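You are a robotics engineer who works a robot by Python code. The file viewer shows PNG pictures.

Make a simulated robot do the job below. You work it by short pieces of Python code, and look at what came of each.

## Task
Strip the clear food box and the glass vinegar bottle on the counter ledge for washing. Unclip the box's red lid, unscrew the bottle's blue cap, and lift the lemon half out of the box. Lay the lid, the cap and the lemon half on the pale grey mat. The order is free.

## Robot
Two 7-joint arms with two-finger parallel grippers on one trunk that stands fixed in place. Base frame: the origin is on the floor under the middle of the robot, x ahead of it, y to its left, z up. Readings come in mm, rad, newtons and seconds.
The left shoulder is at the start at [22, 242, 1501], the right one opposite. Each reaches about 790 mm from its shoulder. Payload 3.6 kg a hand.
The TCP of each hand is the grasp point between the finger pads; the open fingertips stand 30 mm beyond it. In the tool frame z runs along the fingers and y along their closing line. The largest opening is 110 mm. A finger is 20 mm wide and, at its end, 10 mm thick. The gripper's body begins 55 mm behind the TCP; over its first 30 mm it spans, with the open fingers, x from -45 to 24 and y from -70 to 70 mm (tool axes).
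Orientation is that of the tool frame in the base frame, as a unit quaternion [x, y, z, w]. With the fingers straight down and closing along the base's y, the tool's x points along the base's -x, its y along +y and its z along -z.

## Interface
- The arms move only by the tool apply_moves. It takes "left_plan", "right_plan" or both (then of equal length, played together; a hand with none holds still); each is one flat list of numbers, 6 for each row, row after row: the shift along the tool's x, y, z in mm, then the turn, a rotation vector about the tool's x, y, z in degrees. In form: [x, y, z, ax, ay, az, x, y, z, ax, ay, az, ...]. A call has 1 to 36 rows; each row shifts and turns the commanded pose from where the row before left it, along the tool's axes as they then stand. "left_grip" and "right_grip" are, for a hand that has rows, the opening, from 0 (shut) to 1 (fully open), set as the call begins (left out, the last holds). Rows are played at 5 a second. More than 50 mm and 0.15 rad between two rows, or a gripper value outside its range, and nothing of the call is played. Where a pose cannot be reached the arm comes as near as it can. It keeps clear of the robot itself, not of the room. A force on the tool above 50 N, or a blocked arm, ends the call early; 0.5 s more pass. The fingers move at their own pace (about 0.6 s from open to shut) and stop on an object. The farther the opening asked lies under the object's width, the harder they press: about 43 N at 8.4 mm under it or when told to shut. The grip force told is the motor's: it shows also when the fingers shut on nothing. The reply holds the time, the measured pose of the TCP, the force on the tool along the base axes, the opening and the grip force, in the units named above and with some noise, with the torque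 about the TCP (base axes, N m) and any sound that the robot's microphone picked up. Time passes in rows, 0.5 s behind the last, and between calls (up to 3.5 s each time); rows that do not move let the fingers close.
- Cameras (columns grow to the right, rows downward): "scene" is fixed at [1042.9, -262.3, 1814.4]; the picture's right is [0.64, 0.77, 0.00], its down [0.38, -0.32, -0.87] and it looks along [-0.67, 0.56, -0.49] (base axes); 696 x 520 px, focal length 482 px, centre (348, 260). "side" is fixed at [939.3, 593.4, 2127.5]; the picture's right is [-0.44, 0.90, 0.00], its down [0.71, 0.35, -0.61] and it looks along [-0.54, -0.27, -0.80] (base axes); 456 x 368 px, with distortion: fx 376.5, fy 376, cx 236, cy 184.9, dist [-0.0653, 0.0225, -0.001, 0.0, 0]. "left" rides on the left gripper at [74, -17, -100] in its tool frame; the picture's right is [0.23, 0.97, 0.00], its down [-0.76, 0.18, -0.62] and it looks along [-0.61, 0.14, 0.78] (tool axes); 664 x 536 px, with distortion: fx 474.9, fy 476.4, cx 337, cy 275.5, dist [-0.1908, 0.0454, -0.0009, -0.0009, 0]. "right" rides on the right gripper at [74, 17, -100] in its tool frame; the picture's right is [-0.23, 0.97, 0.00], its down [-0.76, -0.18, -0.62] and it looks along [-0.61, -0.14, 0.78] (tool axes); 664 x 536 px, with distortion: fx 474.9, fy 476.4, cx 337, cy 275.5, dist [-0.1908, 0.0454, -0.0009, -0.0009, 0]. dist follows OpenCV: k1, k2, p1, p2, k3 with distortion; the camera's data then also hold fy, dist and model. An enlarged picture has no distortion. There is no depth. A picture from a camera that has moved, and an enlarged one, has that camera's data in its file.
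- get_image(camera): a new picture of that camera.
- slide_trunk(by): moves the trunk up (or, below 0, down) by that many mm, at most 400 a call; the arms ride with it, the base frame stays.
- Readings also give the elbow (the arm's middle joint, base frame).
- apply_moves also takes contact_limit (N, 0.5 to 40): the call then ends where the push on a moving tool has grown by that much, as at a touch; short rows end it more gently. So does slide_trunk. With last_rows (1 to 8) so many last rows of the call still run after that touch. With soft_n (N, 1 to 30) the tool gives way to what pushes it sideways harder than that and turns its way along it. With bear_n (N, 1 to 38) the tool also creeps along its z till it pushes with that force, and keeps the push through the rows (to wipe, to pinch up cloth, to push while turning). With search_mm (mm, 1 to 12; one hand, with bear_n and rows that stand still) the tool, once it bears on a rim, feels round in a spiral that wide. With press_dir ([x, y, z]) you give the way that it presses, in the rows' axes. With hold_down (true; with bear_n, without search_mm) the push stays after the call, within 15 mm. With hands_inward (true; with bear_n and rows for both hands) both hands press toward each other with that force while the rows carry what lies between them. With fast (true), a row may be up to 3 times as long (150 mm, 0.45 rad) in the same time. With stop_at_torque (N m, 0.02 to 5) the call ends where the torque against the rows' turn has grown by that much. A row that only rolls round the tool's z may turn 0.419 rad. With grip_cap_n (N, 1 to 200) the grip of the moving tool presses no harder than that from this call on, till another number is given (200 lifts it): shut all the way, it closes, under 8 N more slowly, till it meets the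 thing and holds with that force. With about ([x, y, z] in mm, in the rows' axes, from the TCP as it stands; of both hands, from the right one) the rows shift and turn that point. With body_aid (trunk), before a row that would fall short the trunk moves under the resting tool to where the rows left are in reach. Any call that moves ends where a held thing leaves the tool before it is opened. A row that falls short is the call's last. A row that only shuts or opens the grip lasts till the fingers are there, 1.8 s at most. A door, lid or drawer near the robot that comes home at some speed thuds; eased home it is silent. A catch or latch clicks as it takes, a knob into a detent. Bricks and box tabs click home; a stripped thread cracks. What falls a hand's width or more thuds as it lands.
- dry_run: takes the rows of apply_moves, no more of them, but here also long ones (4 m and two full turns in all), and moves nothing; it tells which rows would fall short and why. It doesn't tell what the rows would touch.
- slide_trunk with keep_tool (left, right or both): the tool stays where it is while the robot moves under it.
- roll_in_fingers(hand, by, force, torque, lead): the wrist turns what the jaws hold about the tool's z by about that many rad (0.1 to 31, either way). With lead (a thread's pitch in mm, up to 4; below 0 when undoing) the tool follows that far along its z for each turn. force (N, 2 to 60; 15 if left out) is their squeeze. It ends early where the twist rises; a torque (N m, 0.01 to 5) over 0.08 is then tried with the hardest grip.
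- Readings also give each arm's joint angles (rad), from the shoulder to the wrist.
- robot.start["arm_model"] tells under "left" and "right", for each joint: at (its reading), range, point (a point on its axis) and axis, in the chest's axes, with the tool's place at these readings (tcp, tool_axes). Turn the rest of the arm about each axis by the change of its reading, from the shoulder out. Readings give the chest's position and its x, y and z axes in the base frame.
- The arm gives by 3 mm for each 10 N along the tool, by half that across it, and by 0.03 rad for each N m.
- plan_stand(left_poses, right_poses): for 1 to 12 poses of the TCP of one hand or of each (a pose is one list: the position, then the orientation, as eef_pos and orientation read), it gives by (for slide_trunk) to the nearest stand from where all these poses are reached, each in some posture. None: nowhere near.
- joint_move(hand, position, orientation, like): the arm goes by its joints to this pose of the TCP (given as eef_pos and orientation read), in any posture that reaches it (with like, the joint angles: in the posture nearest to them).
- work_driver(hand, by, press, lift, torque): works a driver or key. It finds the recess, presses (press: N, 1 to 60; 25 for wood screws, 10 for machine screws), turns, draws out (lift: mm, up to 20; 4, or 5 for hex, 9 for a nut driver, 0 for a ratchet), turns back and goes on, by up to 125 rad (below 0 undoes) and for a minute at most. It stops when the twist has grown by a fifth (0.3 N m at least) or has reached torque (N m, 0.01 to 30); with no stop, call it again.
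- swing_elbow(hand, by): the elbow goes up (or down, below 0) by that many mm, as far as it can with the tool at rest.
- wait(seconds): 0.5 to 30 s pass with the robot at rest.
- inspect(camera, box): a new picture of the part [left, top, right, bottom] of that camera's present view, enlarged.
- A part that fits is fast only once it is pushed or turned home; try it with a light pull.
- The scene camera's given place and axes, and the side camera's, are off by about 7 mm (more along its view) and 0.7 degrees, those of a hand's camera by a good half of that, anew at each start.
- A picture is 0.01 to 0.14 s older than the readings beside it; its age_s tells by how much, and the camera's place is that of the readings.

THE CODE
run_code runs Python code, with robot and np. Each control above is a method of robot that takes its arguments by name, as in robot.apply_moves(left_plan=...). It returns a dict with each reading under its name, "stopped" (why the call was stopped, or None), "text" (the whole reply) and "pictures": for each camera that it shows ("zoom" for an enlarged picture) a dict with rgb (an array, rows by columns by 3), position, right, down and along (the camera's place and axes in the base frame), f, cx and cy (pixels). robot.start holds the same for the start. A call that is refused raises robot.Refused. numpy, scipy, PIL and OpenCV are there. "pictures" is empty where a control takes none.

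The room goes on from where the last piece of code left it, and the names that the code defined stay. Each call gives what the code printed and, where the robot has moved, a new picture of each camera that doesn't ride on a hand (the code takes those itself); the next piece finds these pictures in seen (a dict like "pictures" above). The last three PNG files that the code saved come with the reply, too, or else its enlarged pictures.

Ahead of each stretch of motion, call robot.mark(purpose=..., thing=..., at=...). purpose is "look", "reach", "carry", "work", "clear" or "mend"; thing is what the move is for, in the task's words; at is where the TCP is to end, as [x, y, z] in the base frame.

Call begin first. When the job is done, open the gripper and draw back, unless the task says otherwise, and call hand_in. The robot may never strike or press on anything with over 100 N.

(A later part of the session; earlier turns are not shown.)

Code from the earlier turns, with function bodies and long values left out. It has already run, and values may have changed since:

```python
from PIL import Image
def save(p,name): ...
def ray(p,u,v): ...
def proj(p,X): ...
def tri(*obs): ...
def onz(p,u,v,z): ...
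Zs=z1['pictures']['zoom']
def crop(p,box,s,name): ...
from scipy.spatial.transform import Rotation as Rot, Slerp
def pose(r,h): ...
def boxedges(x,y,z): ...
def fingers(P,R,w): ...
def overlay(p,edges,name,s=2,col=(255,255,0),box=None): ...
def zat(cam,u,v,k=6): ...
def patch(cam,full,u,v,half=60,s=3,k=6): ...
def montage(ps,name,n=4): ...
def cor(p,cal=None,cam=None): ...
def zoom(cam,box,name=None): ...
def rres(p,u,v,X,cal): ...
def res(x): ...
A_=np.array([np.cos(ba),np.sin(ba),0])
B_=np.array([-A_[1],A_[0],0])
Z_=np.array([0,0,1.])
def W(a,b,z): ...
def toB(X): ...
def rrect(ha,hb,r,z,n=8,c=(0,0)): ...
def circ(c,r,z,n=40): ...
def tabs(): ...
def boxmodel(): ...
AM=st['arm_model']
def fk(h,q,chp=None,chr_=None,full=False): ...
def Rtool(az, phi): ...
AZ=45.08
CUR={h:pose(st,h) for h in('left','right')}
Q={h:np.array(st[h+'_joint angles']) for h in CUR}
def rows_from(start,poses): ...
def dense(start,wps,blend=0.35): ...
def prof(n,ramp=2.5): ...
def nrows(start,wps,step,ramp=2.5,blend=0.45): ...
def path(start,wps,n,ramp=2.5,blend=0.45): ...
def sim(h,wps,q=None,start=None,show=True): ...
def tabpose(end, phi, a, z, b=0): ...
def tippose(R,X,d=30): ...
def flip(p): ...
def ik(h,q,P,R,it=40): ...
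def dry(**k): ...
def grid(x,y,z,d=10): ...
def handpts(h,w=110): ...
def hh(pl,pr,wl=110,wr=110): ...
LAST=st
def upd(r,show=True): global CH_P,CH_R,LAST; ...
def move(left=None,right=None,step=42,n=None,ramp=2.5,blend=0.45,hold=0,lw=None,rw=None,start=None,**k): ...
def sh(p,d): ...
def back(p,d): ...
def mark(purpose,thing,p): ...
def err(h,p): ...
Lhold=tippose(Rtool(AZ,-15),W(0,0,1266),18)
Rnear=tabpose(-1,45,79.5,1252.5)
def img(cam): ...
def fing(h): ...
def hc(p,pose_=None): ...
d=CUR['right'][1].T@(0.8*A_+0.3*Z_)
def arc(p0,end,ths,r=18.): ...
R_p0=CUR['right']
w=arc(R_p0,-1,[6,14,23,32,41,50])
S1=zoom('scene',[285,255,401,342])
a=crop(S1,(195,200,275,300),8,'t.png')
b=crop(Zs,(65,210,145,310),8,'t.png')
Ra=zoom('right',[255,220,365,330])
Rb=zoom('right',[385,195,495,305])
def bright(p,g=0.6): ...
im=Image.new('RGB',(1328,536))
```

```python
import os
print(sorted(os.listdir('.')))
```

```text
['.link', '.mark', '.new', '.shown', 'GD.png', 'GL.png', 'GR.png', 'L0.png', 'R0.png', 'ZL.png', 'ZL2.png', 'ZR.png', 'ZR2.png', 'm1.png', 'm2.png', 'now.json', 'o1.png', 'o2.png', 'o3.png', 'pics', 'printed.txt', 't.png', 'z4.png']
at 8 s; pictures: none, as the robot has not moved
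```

```python
print(sorted(os.listdir('pics'))[-24:])
```

```text
['064_scene.json', '064_scene.png', '064_side.json', '064_side.png', '066_zoom.json', '066_zoom.png', '067_zoom.json', '067_zoom.png', '068_scene.json', '068_scene.png', '068_side.json', '068_side.png', '070_zoom.json', '070_zoom.png', '071_zoom.json', '071_zoom.png', '072_scene.json', '072_scene.png', '072_side.json', '072_side.png', '073_zoom.json', '073_zoom.png', '074_zoom.json', '074_zoom.png']
at 8 s; pictures: none, as the robot has not moved
```

```python
a=np.array(Image.open('pics/066_zoom.png').convert('RGB')).astype(float);b=np.array(Image.open('pics/070_zoom.png').convert('RGB')).astype(float)
def g(x): return np.clip((x[...,0]*0.6+x[...,1]*0.4-30)*2.0,0,255)
c=np.stack([g(a),g(b),g(b)],-1).astype(np.uint8)
Image.fromarray(c).crop((150,190,550,480)).resize((1400,1015),Image.BICUBIC).save('t.png')
```

```text
at 8 s; pictures: t.png
```

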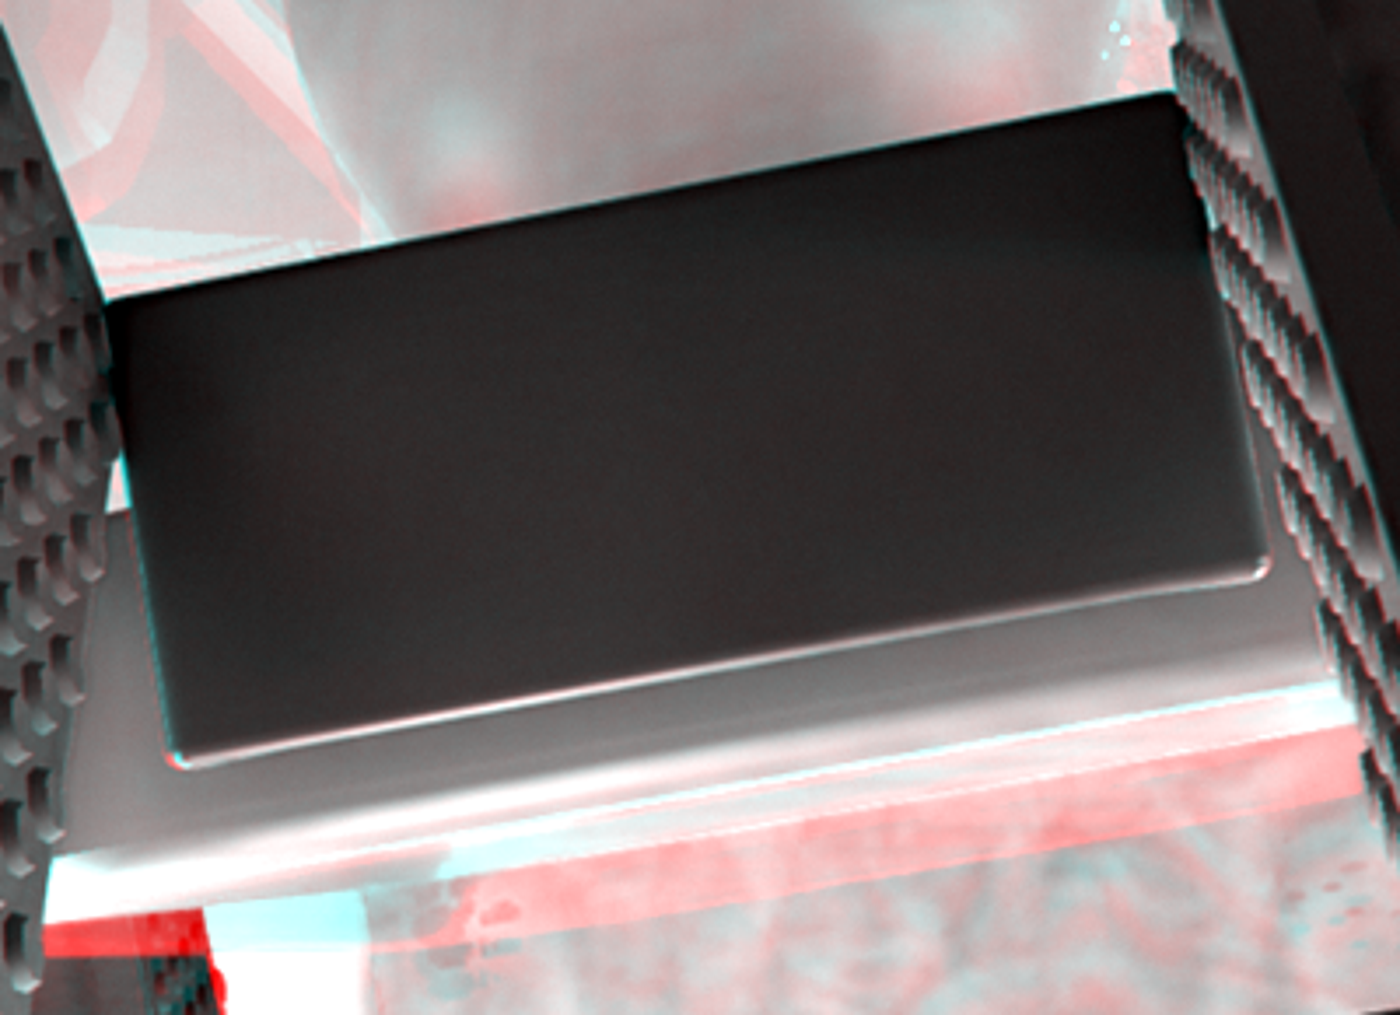

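```python
for phi in(70,75,80):
    Rbody=(W(-42,0,1238),Rtool(AZ,phi))
    Rpre=(W(-118,0,1246),Rtool(AZ,phi-4))
    print(phi);sim('right',[R_p0,Rpre,Rbody]);print(dry(right=[R_p0,Rpre,Rbody]),hh([Lhold],[Rbody],97,100))
    pts=np.array([toB(x) for x in handpts('right',90)@Rbody[1].T+Rbody[0]])
    low=pts[pts[:,2]<1209];print('low parts max a',low[:,0].max() if len(low) else None,'lowest over counter',pts[pts[:,0]>-92][:,2].min(),'highest under lid',pts[pts[:,0]>-84][:,2].max())
```

```text
70
right [ 357.6  229.4 1266.4] q [ 1.66 -0.29 -1.96  1.62 -2.69  1.11 -1.89] err 0.0/0.0 elbow [ 313. -126. 1515.] wrist [ 262.  134. 1400.]
right [ 350.18  221.79 1246.  ] q [ 2.01 -0.39 -2.44  1.84 -2.85  1.3  -0.78] err 249.4/249.4 elbow [ 287. -105. 1598.] wrist [ 272.   47. 1352.]
right [ 403.84  275.61 1238.  ] q [ 1.84 -0.39 -2.53  1.53 -2.85  1.16 -0.78] err 291.1/291.1 elbow [ 301. -107. 1551.] wrist [ 337.   63. 1320.]
right hand would fall short: row 2, 3 (row 2: joint 2, 5 at its end (1 is at the shoulder); short by 15.0 mm and 0.227 rad; another posture of the arm reaches the last pose; with body_aid the robot looks for a place from which the rows are in reach) [18.]
low parts max a -150.6035648061584 lowest over counter 1218.3424694923708 highest under lid 1299.0972758182777
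75
right [ 357.6  229.4 1266.4] q [ 1.66 -0.29 -1.96  1.62 -2.69  1.11 -1.89] err 0.0/0.0 elbow [ 313. -126. 1515.] wrist [ 262.  134. 1400.]
right [ 350.18  221.79 1246.  ] q [ 2.05 -0.39 -2.51  1.92 -2.85  1.51 -0.64] err 337.2/337.2 elbow [ 284. -106. 1609.] wrist [ 271.   20. 1349.]
right [ 403.84  275.61 1238.  ] q [ 1.87 -0.39 -2.56  1.6  -2.85  1.36 -0.67] err 358.6/358.6 elbow [ 299. -107. 1559.] wrist [ 329.   48. 1317.]
right hand would fall short: row 2, 3 (row 2: joint 2, 5 at its end (1 is at the shoulder); short by 17.0 mm and 0.314 rad; another posture of the arm reaches the last pose; with body_aid the robot looks for a place from which the rows are in reach) [16.]
low parts max a -145.84449502318262 lowest over counter 1220.5761703840337 highest under lid 1295.7017096636466
80
right [ 357.6  229.4 1266.4] q [ 1.66 -0.29 -1.96  1.62 -2.69  1.11 -1.89] err 0.0/0.0 elbow [ 313. -126. 1515.] wrist [ 262.  134. 1400.]
right [ 350.18  221.79 1246.  ] q [ 2.05 -0.39 -2.55  1.99 -2.85  1.74 -0.6 ] err 410.6/410.6 elbow [ 284. -107. 1609.] wrist [ 263.   -0. 1341.]
right [ 403.84  275.61 1238.  ] q [ 1.85 -0.39 -2.56  1.62 -2.85  1.54 -0.63] err 406.6/411.3 elbow [ 300. -107. 1555.] wrist [ 321.   46. 1311.]
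right hand would fall short: row 2, 3 (row 2: joint 2, 5 at its end (1 is at the shoulder); short by 18.0 mm and 0.384 rad; another posture of the arm reaches the last pose; with body_aid the robot looks for a place from which the rows are in reach) [14.]
low parts max a -140.29510593005986 lowest over counter 1222.94247713987 highest under lid 1254.7940046367994
at 8 s; pictures: scene, side
```

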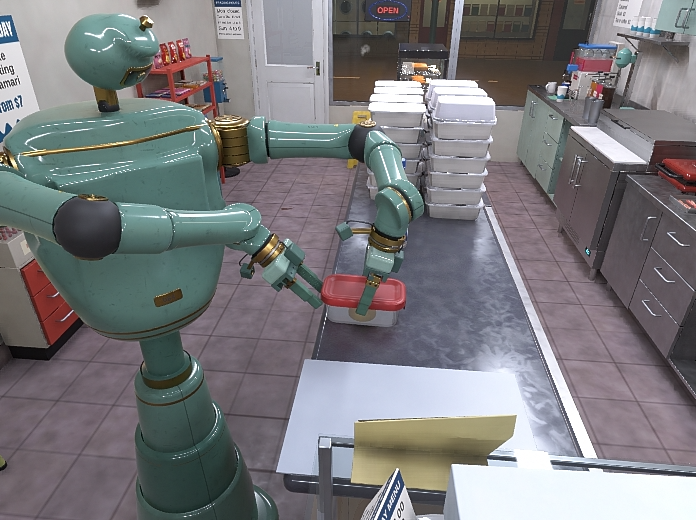

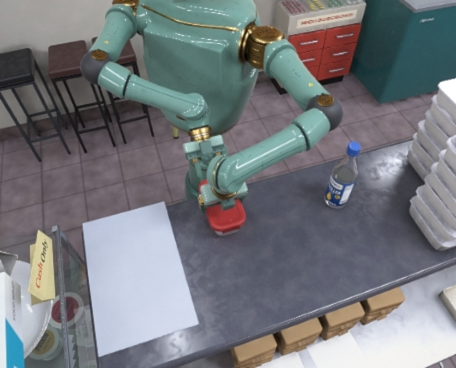

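```python
rng=np.random.default_rng(0)
def allik(h,p,n=40):
    rg=np.array(AM[h]['range']);out=[]
    for _ in range(n):
        q0=Q[h].copy();q0[4:]=rng.uniform(rg[4:,0],rg[4:,1]);q0[:4]+=rng.normal(0,.3,4)
        q,e,pts=ik(h,np.clip(q0,rg[:,0],rg[:,1]),*p,it=80)
        if e<0.5 and not any(abs(q-o[0]).max()<.25 for o in out): out.append((q,pts[3].round(),pts[5].round()))
    return out
for phi in(72,80):
  for fl in(0,1):
    p=(W(-42,0,1238),Rtool(AZ,phi));p=flip(p) if fl else p
    print(phi,fl)
    for o in allik('right',p):print('  ',*o)
for phi in (52,56,60):
    R=Rtool(AZ,phi);p=(W(-80+(1257-1209-20*np.sin(np.radians(phi)))*np.tan(np.radians(phi)),0,1209+20*np.sin(np.radians(phi)))-R@[-10,0,30],R)
    print(phi,toB(p[0]+R@[-10,0,30]),dry(right=[R_p0,p]))
    print(robot.plan_stand(right_poses=[[*map(float,p[0]),*map(float,Rot.from_matrix(R).as_quat())]])['text'])
```

```text
72 0
   [ 1.16 -0.27 -1.85  1.33  0.13 -1.03  1.91] [ 287. -131. 1376.] [ 276.  148. 1297.]
   [ 1.02 -0.24 -1.7   1.33  2.67  1.   -1.97] [ 271. -138. 1342.] [ 276.  148. 1297.]
   [ 0.62 -0.28 -1.26  1.33 -0.09 -0.87  1.09] [ 197. -129. 1267.] [ 276.  148. 1297.]
72 1
   [ 1.03 -0.24 -1.71  1.33  2.67  1.    1.18] [ 272. -138. 1343.] [ 276.  148. 1297.]
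   [ 1.16 -0.27 -1.85  1.33  0.13 -1.03 -1.24] [ 286. -131. 1375.] [ 276.  148. 1297.]
   [ 0.65 -0.27 -1.3   1.33  2.6   0.88  0.68] [ 204. -131. 1271.] [ 276.  148. 1297.]
   [ 0.72 -0.25 -1.37  1.33 -0.06 -0.91 -1.89] [ 219. -136. 1282.] [ 276.  148. 1297.]
   [ 0.94 -0.24 -1.61  1.33  0.03 -0.98 -1.55] [ 260. -140. 1324.] [ 276.  148. 1297.]
80 0
   [ 1.02 -0.25 -1.79  1.3   2.43  1.   -1.73] [ 270. -138. 1340.] [ 272.  143. 1271.]
   [ 0.83 -0.22 -1.57  1.3  -0.29 -0.88  1.66] [ 240. -143. 1299.] [ 272.  143. 1271.]
   [ 1.11 -0.27 -1.89  1.3  -0.12 -1.04  2.07] [ 280. -132. 1361.] [ 272.  143. 1271.]
   [ 0.51 -0.28 -1.2   1.3  -0.41 -0.67  1.13] [ 172. -128. 1251.] [ 272.  143. 1271.]
80 1
   [ 1.11 -0.27 -1.88  1.3  -0.12 -1.04 -1.08] [ 280. -132. 1361.] [ 272.  143. 1271.]
   [ 1.07 -0.26 -1.85  1.3   2.45  1.02  1.47] [ 276. -135. 1352.] [ 272.  143. 1271.]
   [ 0.75 -0.23 -1.48  1.3   2.38  0.83  1.1 ] [ 226. -142. 1285.] [ 272.  143. 1271.]
   [ 0.5  -0.29 -1.2   1.3  -0.41 -0.66 -2.02] [ 171. -127. 1250.] [ 272.  143. 1271.]
   [ 0.77 -0.23 -1.5   1.3  -0.32 -0.85 -1.57] [ 230. -143. 1289.] [ 272.  143. 1271.]
52 [ -38.73   -0.   1224.76] every row is in reach
by: -100.0
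56 [ -33.42    0.   1225.58] right hand would fall short: row 2 (row 2: joint 2, 5 at its end (1 is at the shoulder); short by 9.0 mm and 0.035 rad; another posture of the arm reaches the last pose; with body_aid the robot looks for a place from which the rows are in reach)
by: -100.0
60 [ -26.86    0.   1226.32] right hand would fall short: row 2 (row 2: joint 2, 5 at its end (1 is at the shoulder); short by 20.0 mm and 0.105 rad; another posture of the arm reaches the last pose; with body_aid the robot looks for a place from which the rows are in reach)
by: -100.0
at 8 s; pictures: scene, side
```

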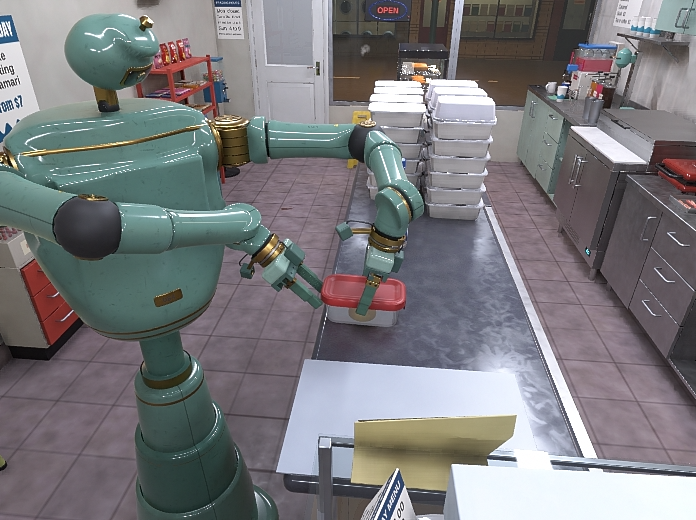

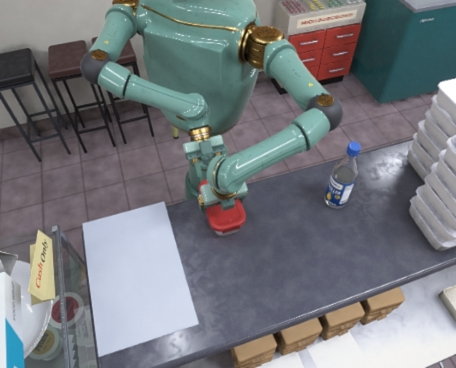

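```python
phi=52.5;R=Rtool(AZ,phi);zc=1210+20*np.sin(np.radians(phi))
Rbody=(W(-84+(1257-zc)*np.tan(np.radians(phi)),0,zc)-R@[-10,0,30],R)
Rin=back(Rbody,50)
print(toB(Rbody[0]+R@[-10,0,30]),toB(Rin[0]+R@[-10,0,30]),hh([Lhold,sh(Lhold,Z_*20),sh(Lhold,Z_*50)],[Rbody]*3,97,100))
t=dry(right=[R_p0,Rin,Rbody]);print(t)
if t.startswith('every') and hh([Lhold],[Rbody],97,100)[0]>10:
    mark('reach','the clear food box',Rbody)
    w=arc(R_p0,-1,[50,36,16,0])
    r=upd(robot.apply_moves(right_plan=rows_from(w[0],w[1:])),False);print(r['right_force'],r['left_force'],r['right_eef_pos'])
    r=move(right=[Rin],n=3,rw=100,start={'right':Rnear})
    R1z=zoom('right',[150,90,550,412]);S1=zoom('scene',[285,255,401,342])
    overlay(hc(R1z),tabs(),'o1.png');overlay(cor(S1),tabs()+fing('right')+fingers(*Rbody,76),'o3.png')
```

```text
[ -43.43   -0.   1225.87] [ -83.09   -0.   1256.31] [44. 59. 82.]
every row is in reach
[-1.0, -2.1, 1.1] [-0.4, 1.7, -0.1] [357.3, 229.1, 1268.3]
t: 10.4
left_eef_pos: [436.0, 309.4, 1282.0]
left_orientation: [-0.382, 0.915, -0.049, -0.123]
left_force: [-1.3, 0.7, 0.1]
left_wrist_torque: [0.09, -0.07, 0.02]
left_width: 97.3
left_gripper_force: 25.1
left_joint angles: [1.602, 0.974, -1.721, 1.588, -1.862, 1.805, -2.33]
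left_elbow: [221.5, 480.9, 1502.9]
right_eef_pos: [352.6, 226.1, 1266.4]
right_orientation: [-0.345, 0.828, 0.168, 0.408]
right_force: [0.5, 0.3, 0.4]
right_wrist_torque: [0.01, 0.01, -0.01]
right_width: 99.5
right_gripper_force: 0.1
right_joint angles: [1.824, -0.367, -2.136, 1.696, -2.859, 1.03, -1.464]
right_elbow: [298.7, -106.6, 1555.2]
right joints allow a turn about the tool's z of: [4.538, -1.571]
trunk travel left (down, up): [-615.0, 148.0]
chest position: [2.2, 0.7, 1502.1]
chest axes: [[1.0, 0.0, -0.0057], [0.0, 1.0, -0.0004], [0.0057, 0.0004, 1.0]]
at 11 s; pictures: scene, side, o1.png, o3.png
```

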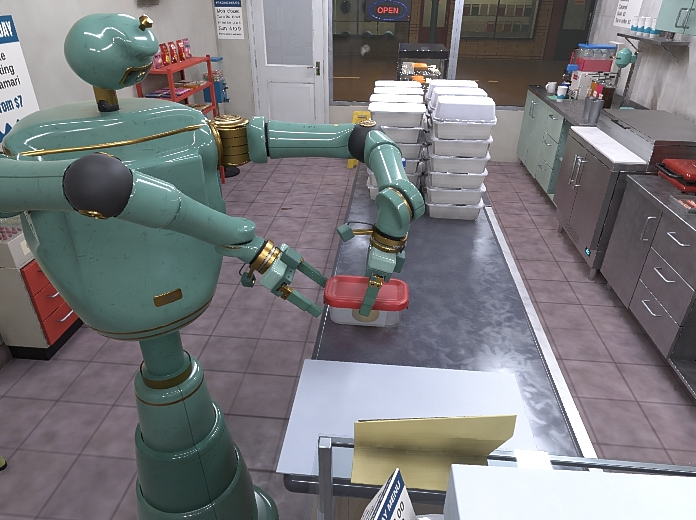

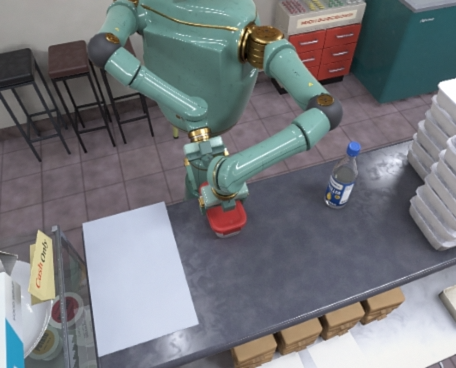

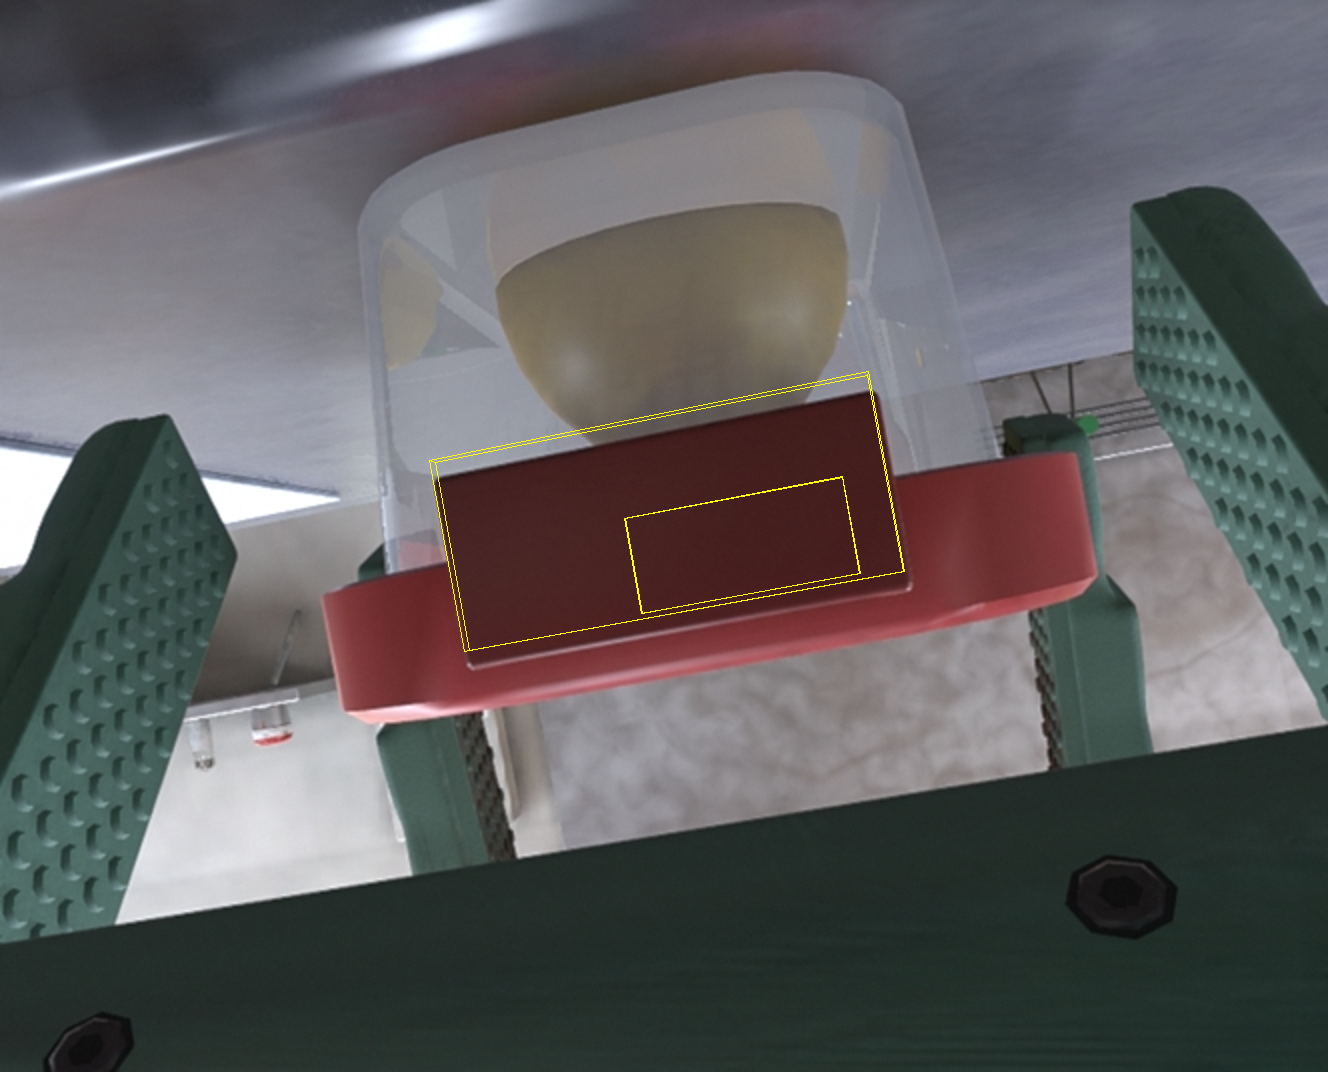

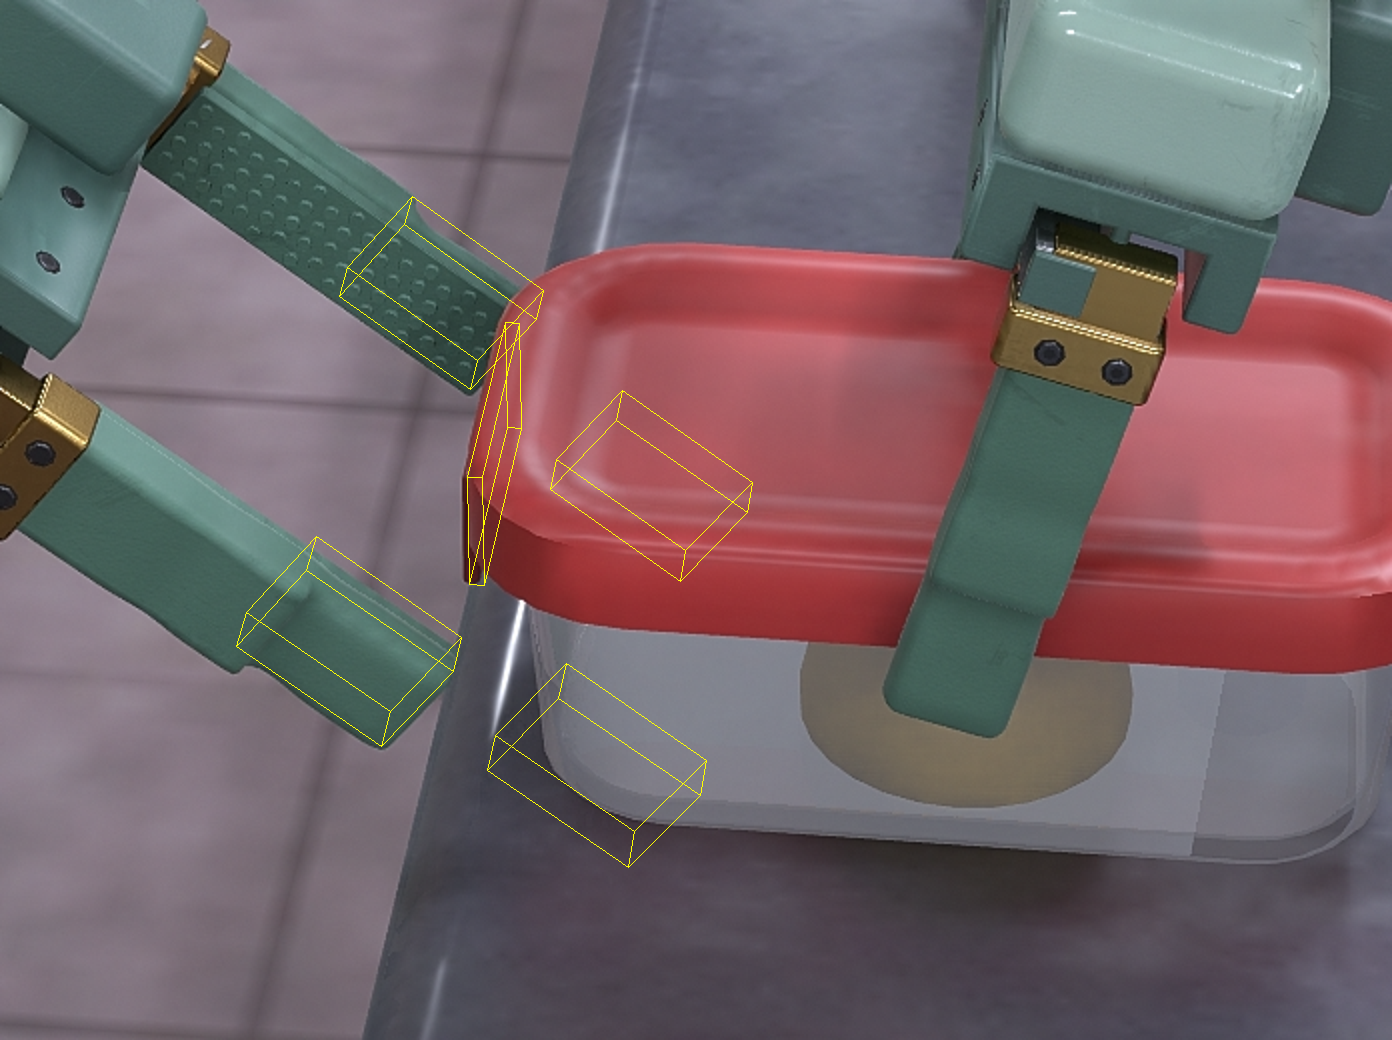

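```python
CUR['right']=sh(CUR['right'],-0.8*Z_-0.5*B_)
t=dry(right=[Rbody]);print(t)
if t.startswith('every'):
    r=move(right=[Rbody],step=14,ramp=2)
    print(err('right',Rbody),toB(CUR['right'][0]+CUR['right'][1]@[-10,0,30]))
    S1=zoom('scene',[285,255,401,342]);overlay(cor(S1),tabs()+fing('right'),'o3.png');save(img('right'),'o1.png')
```

```text
every row is in reach
t: 12.6
left_eef_pos: [436.2, 309.2, 1282.0]
left_orientation: [-0.381, 0.915, -0.05, -0.123]
left_force: [-0.1, 0.7, -0.5]
left_wrist_torque: [0.06, -0.09, 0.0]
left_width: 97.3
left_gripper_force: 25.0
left_joint angles: [1.602, 0.974, -1.721, 1.588, -1.862, 1.805, -2.332]
left_elbow: [221.5, 480.9, 1502.9]
right_eef_pos: [380.7, 253.1, 1238.0]
right_orientation: [-0.346, 0.826, 0.17, 0.411]
right_force: [0.0, -0.4, 0.0]
right_wrist_torque: [-0.01, 0.02, -0.02]
right_width: 99.5
right_gripper_force: 0.0
right_joint angles: [1.637, -0.389, -2.119, 1.464, -2.861, 0.962, -1.623]
right_elbow: [302.6, -99.9, 1503.6]
right joints allow a turn about the tool's z of: [4.712, -1.396]
trunk travel left (down, up): [-615.0, 148.0]
chest position: [2.3, 0.5, 1502.2]
chest axes: [[1.0, 0.0, -0.0058], [0.0, 1.0, -0.0002], [0.0058, 0.0002, 1.0]]
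(array([-1. , -0.3,  1.8]), array([-0.09, -0.32, -0.33])) [ -44.34    0.6  1227.84]
at 13 s; pictures: scene, side, o3.png, o1.png
```

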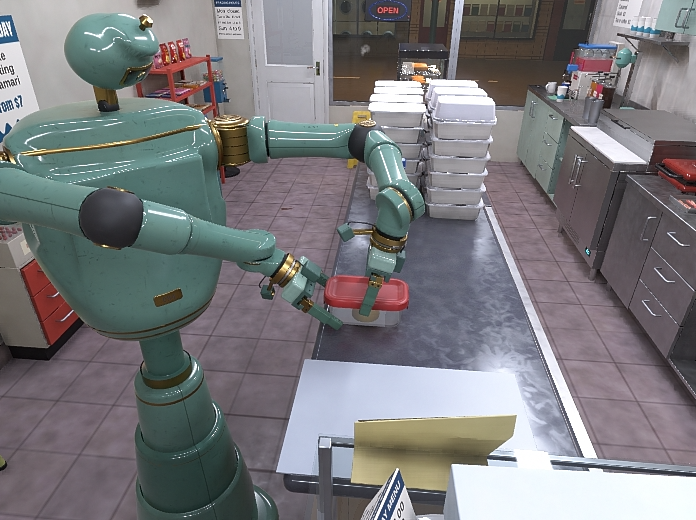

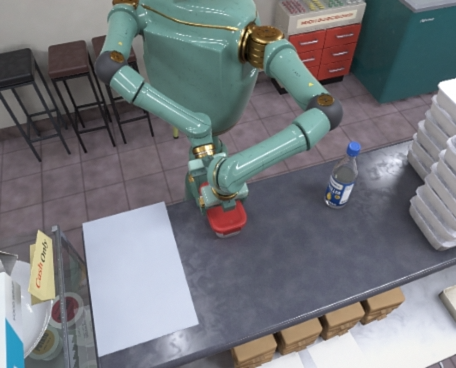

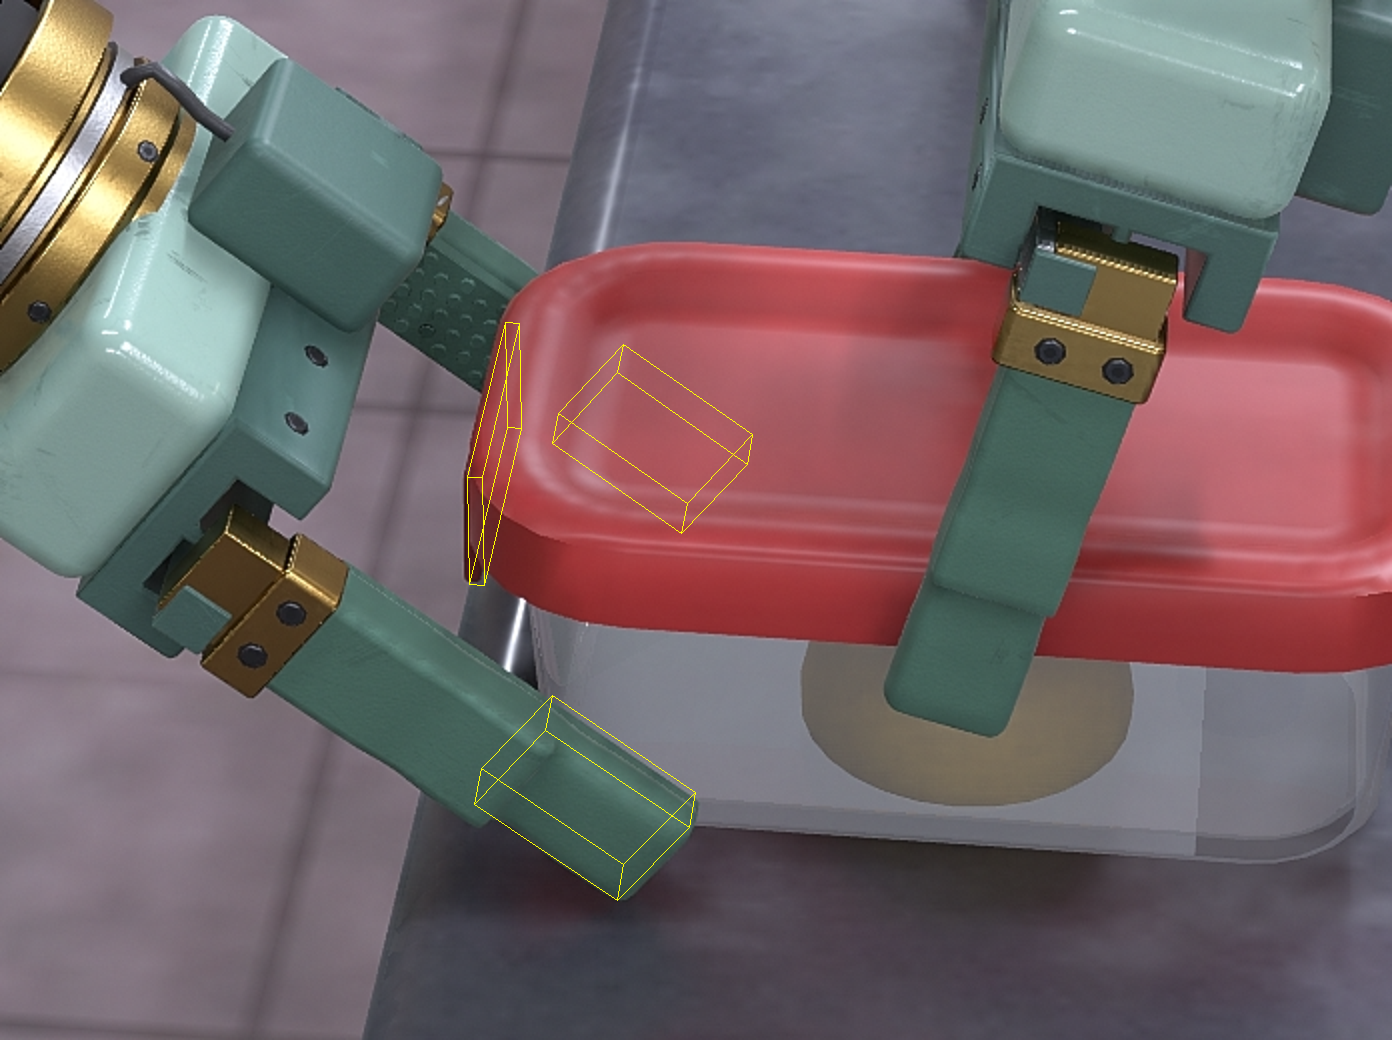

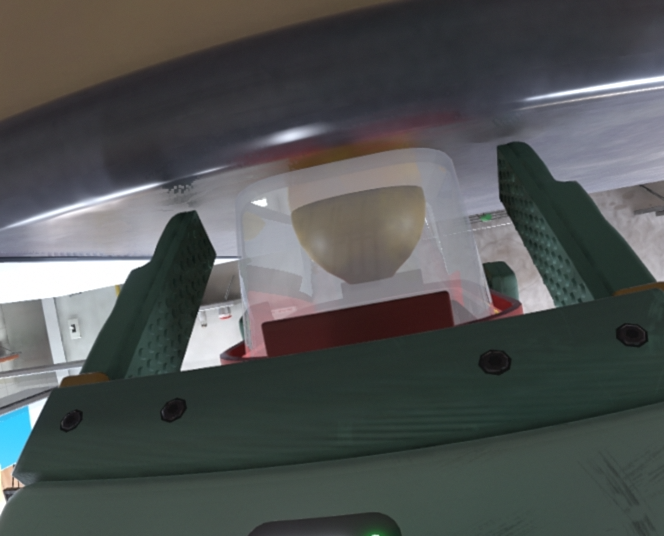

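```python
r=upd(robot.apply_moves(left_plan=[0.]*30,right_plan=[0.]*30,left_grip=0,right_grip=0,grip_cap_n=40))
S1=zoom('scene',[285,255,421,357]);overlay(cor(S1),tabs(),'o3.png');Rl=zoom('right',[200,110,500,352],'o1.png');Rl=hc(Rl)
```

```text
t: 14.0
left_eef_pos: [436.6, 307.3, 1281.5]
left_orientation: [-0.381, 0.915, -0.049, -0.122]
left_force: [1.2, 0.8, 1.0]
left_mean force: [0.22, 1.23, 0.77]
left_wrist_torque: [0.02, -0.04, -0.02]
left_width: 96.9
left_gripper_force: 42.2
left_joint angles: [1.602, 0.974, -1.721, 1.59, -1.864, 1.803, -2.33]
left_elbow: [221.5, 480.9, 1502.9]
right_eef_pos: [380.8, 252.7, 1238.1]
right_orientation: [-0.346, 0.827, 0.169, 0.41]
right_force: [-0.9, -1.3, 0.0]
right_mean force: [-0.33, -0.82, -0.04]
right_wrist_torque: [-0.05, 0.04, -0.02]
right_width: 75.4
right_gripper_force: 42.7
right_joint angles: [1.639, -0.389, -2.119, 1.464, -2.855, 0.962, -1.625]
right_elbow: [303.9, -102.3, 1505.3]
left joints allow a turn about the tool's z of: [0.698, -5.76]
right joints allow a turn about the tool's z of: [4.712, -1.396]
trunk travel left (down, up): [-615.0, 148.0]
chest position: [2.3, 0.5, 1502.2]
chest axes: [[1.0, 0.0, -0.0058], [0.0, 1.0, -0.0003], [0.0058, 0.0003, 1.0]]
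at 14 s; pictures: scene, side, o3.png, o1.png
```

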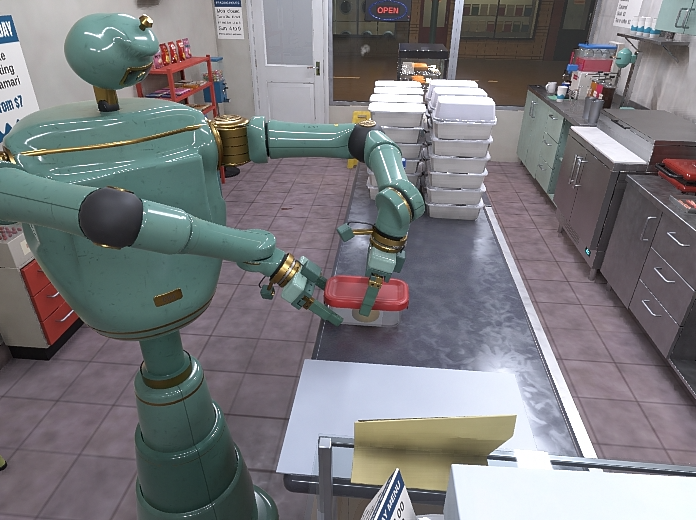

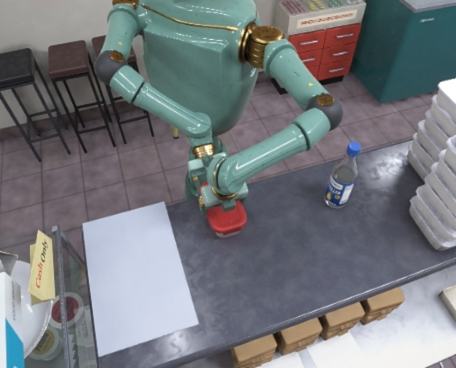

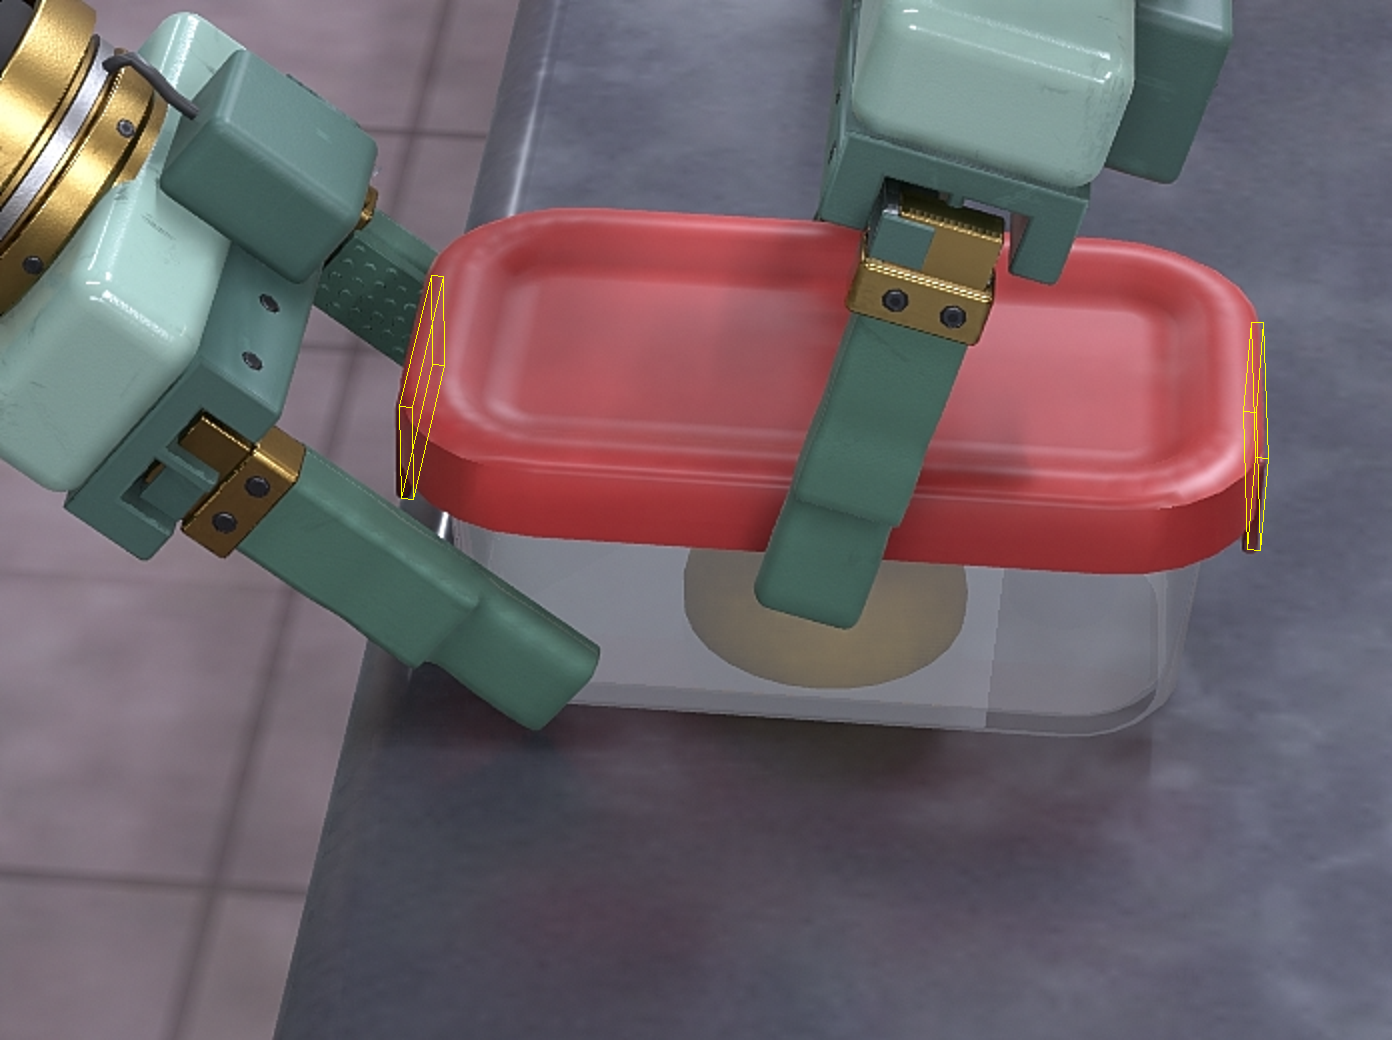

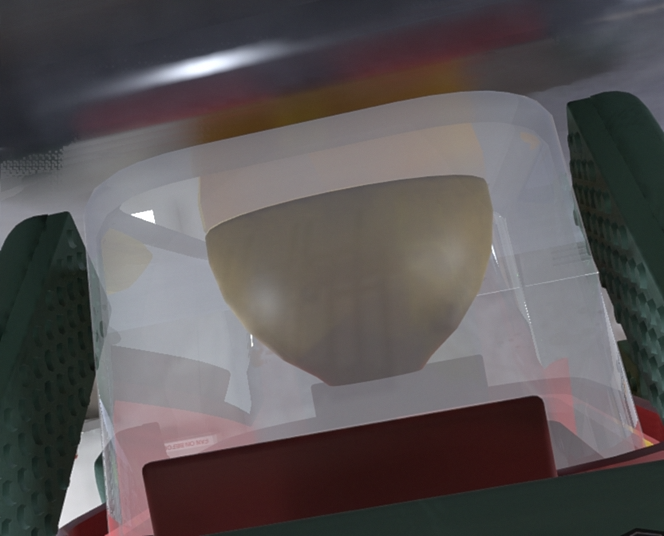

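```python
def rot(p,axis,deg,c):
    M=Rot.from_rotvec(np.radians(deg)*np.array(axis,float)).as_matrix();return (c+M@(p[0]-c),M@p[1])
G0=W(0,0,1266);Lp0=sh(Lhold,-1.7*Z_)
def peel(d,ang): return sh(rot(Lp0,B_,ang,G0),Z_*d)
w=[peel(2*i,3*i/7) for i in range(1,8)]
mark('work',"the box's red lid",w[-1])
r=upd(robot.apply_moves(left_plan=rows_from(Lp0,w),contact_limit=35))
S1=zoom('scene',[285,255,421,357]);overlay(cor(S1),tabs(),'o3.png');save(img('right'),'o1.png')
```

```text
t: 16.3
left_eef_pos: [437.0, 309.3, 1297.4]
left_orientation: [-0.379, 0.912, -0.06, -0.145]
left_force: [0.8, 0.8, -1.7]
left_wrist_torque: [0.03, 0.02, -0.01]
left_width: 96.9
left_gripper_force: 41.9
left_joint angles: [1.625, 0.972, -1.716, 1.557, -1.824, 1.859, -2.386]
left_elbow: [224.3, 483.4, 1507.2]
right_eef_pos: [381.1, 253.5, 1238.5]
right_orientation: [-0.345, 0.827, 0.17, 0.411]
right_force: [-0.3, -1.1, 0.6]
right_wrist_torque: [0.02, -0.01, 0.02]
right_width: 75.4
right_gripper_force: 42.4
right_joint angles: [1.637, -0.387, -2.121, 1.466, -2.862, 0.963, -1.621]
right_elbow: [305.2, -100.9, 1502.1]
left joints allow a turn about the tool's z of: [0.524, -5.76]
trunk travel left (down, up): [-615.0, 148.0]
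chest position: [2.5, 0.6, 1502.2]
chest axes: [[1.0, 0.0, -0.006], [0.0, 1.0, -0.0003], [0.006, 0.0003, 1.0]]
heard: pop
at 16 s; pictures: scene, side, o3.png, o1.png
```

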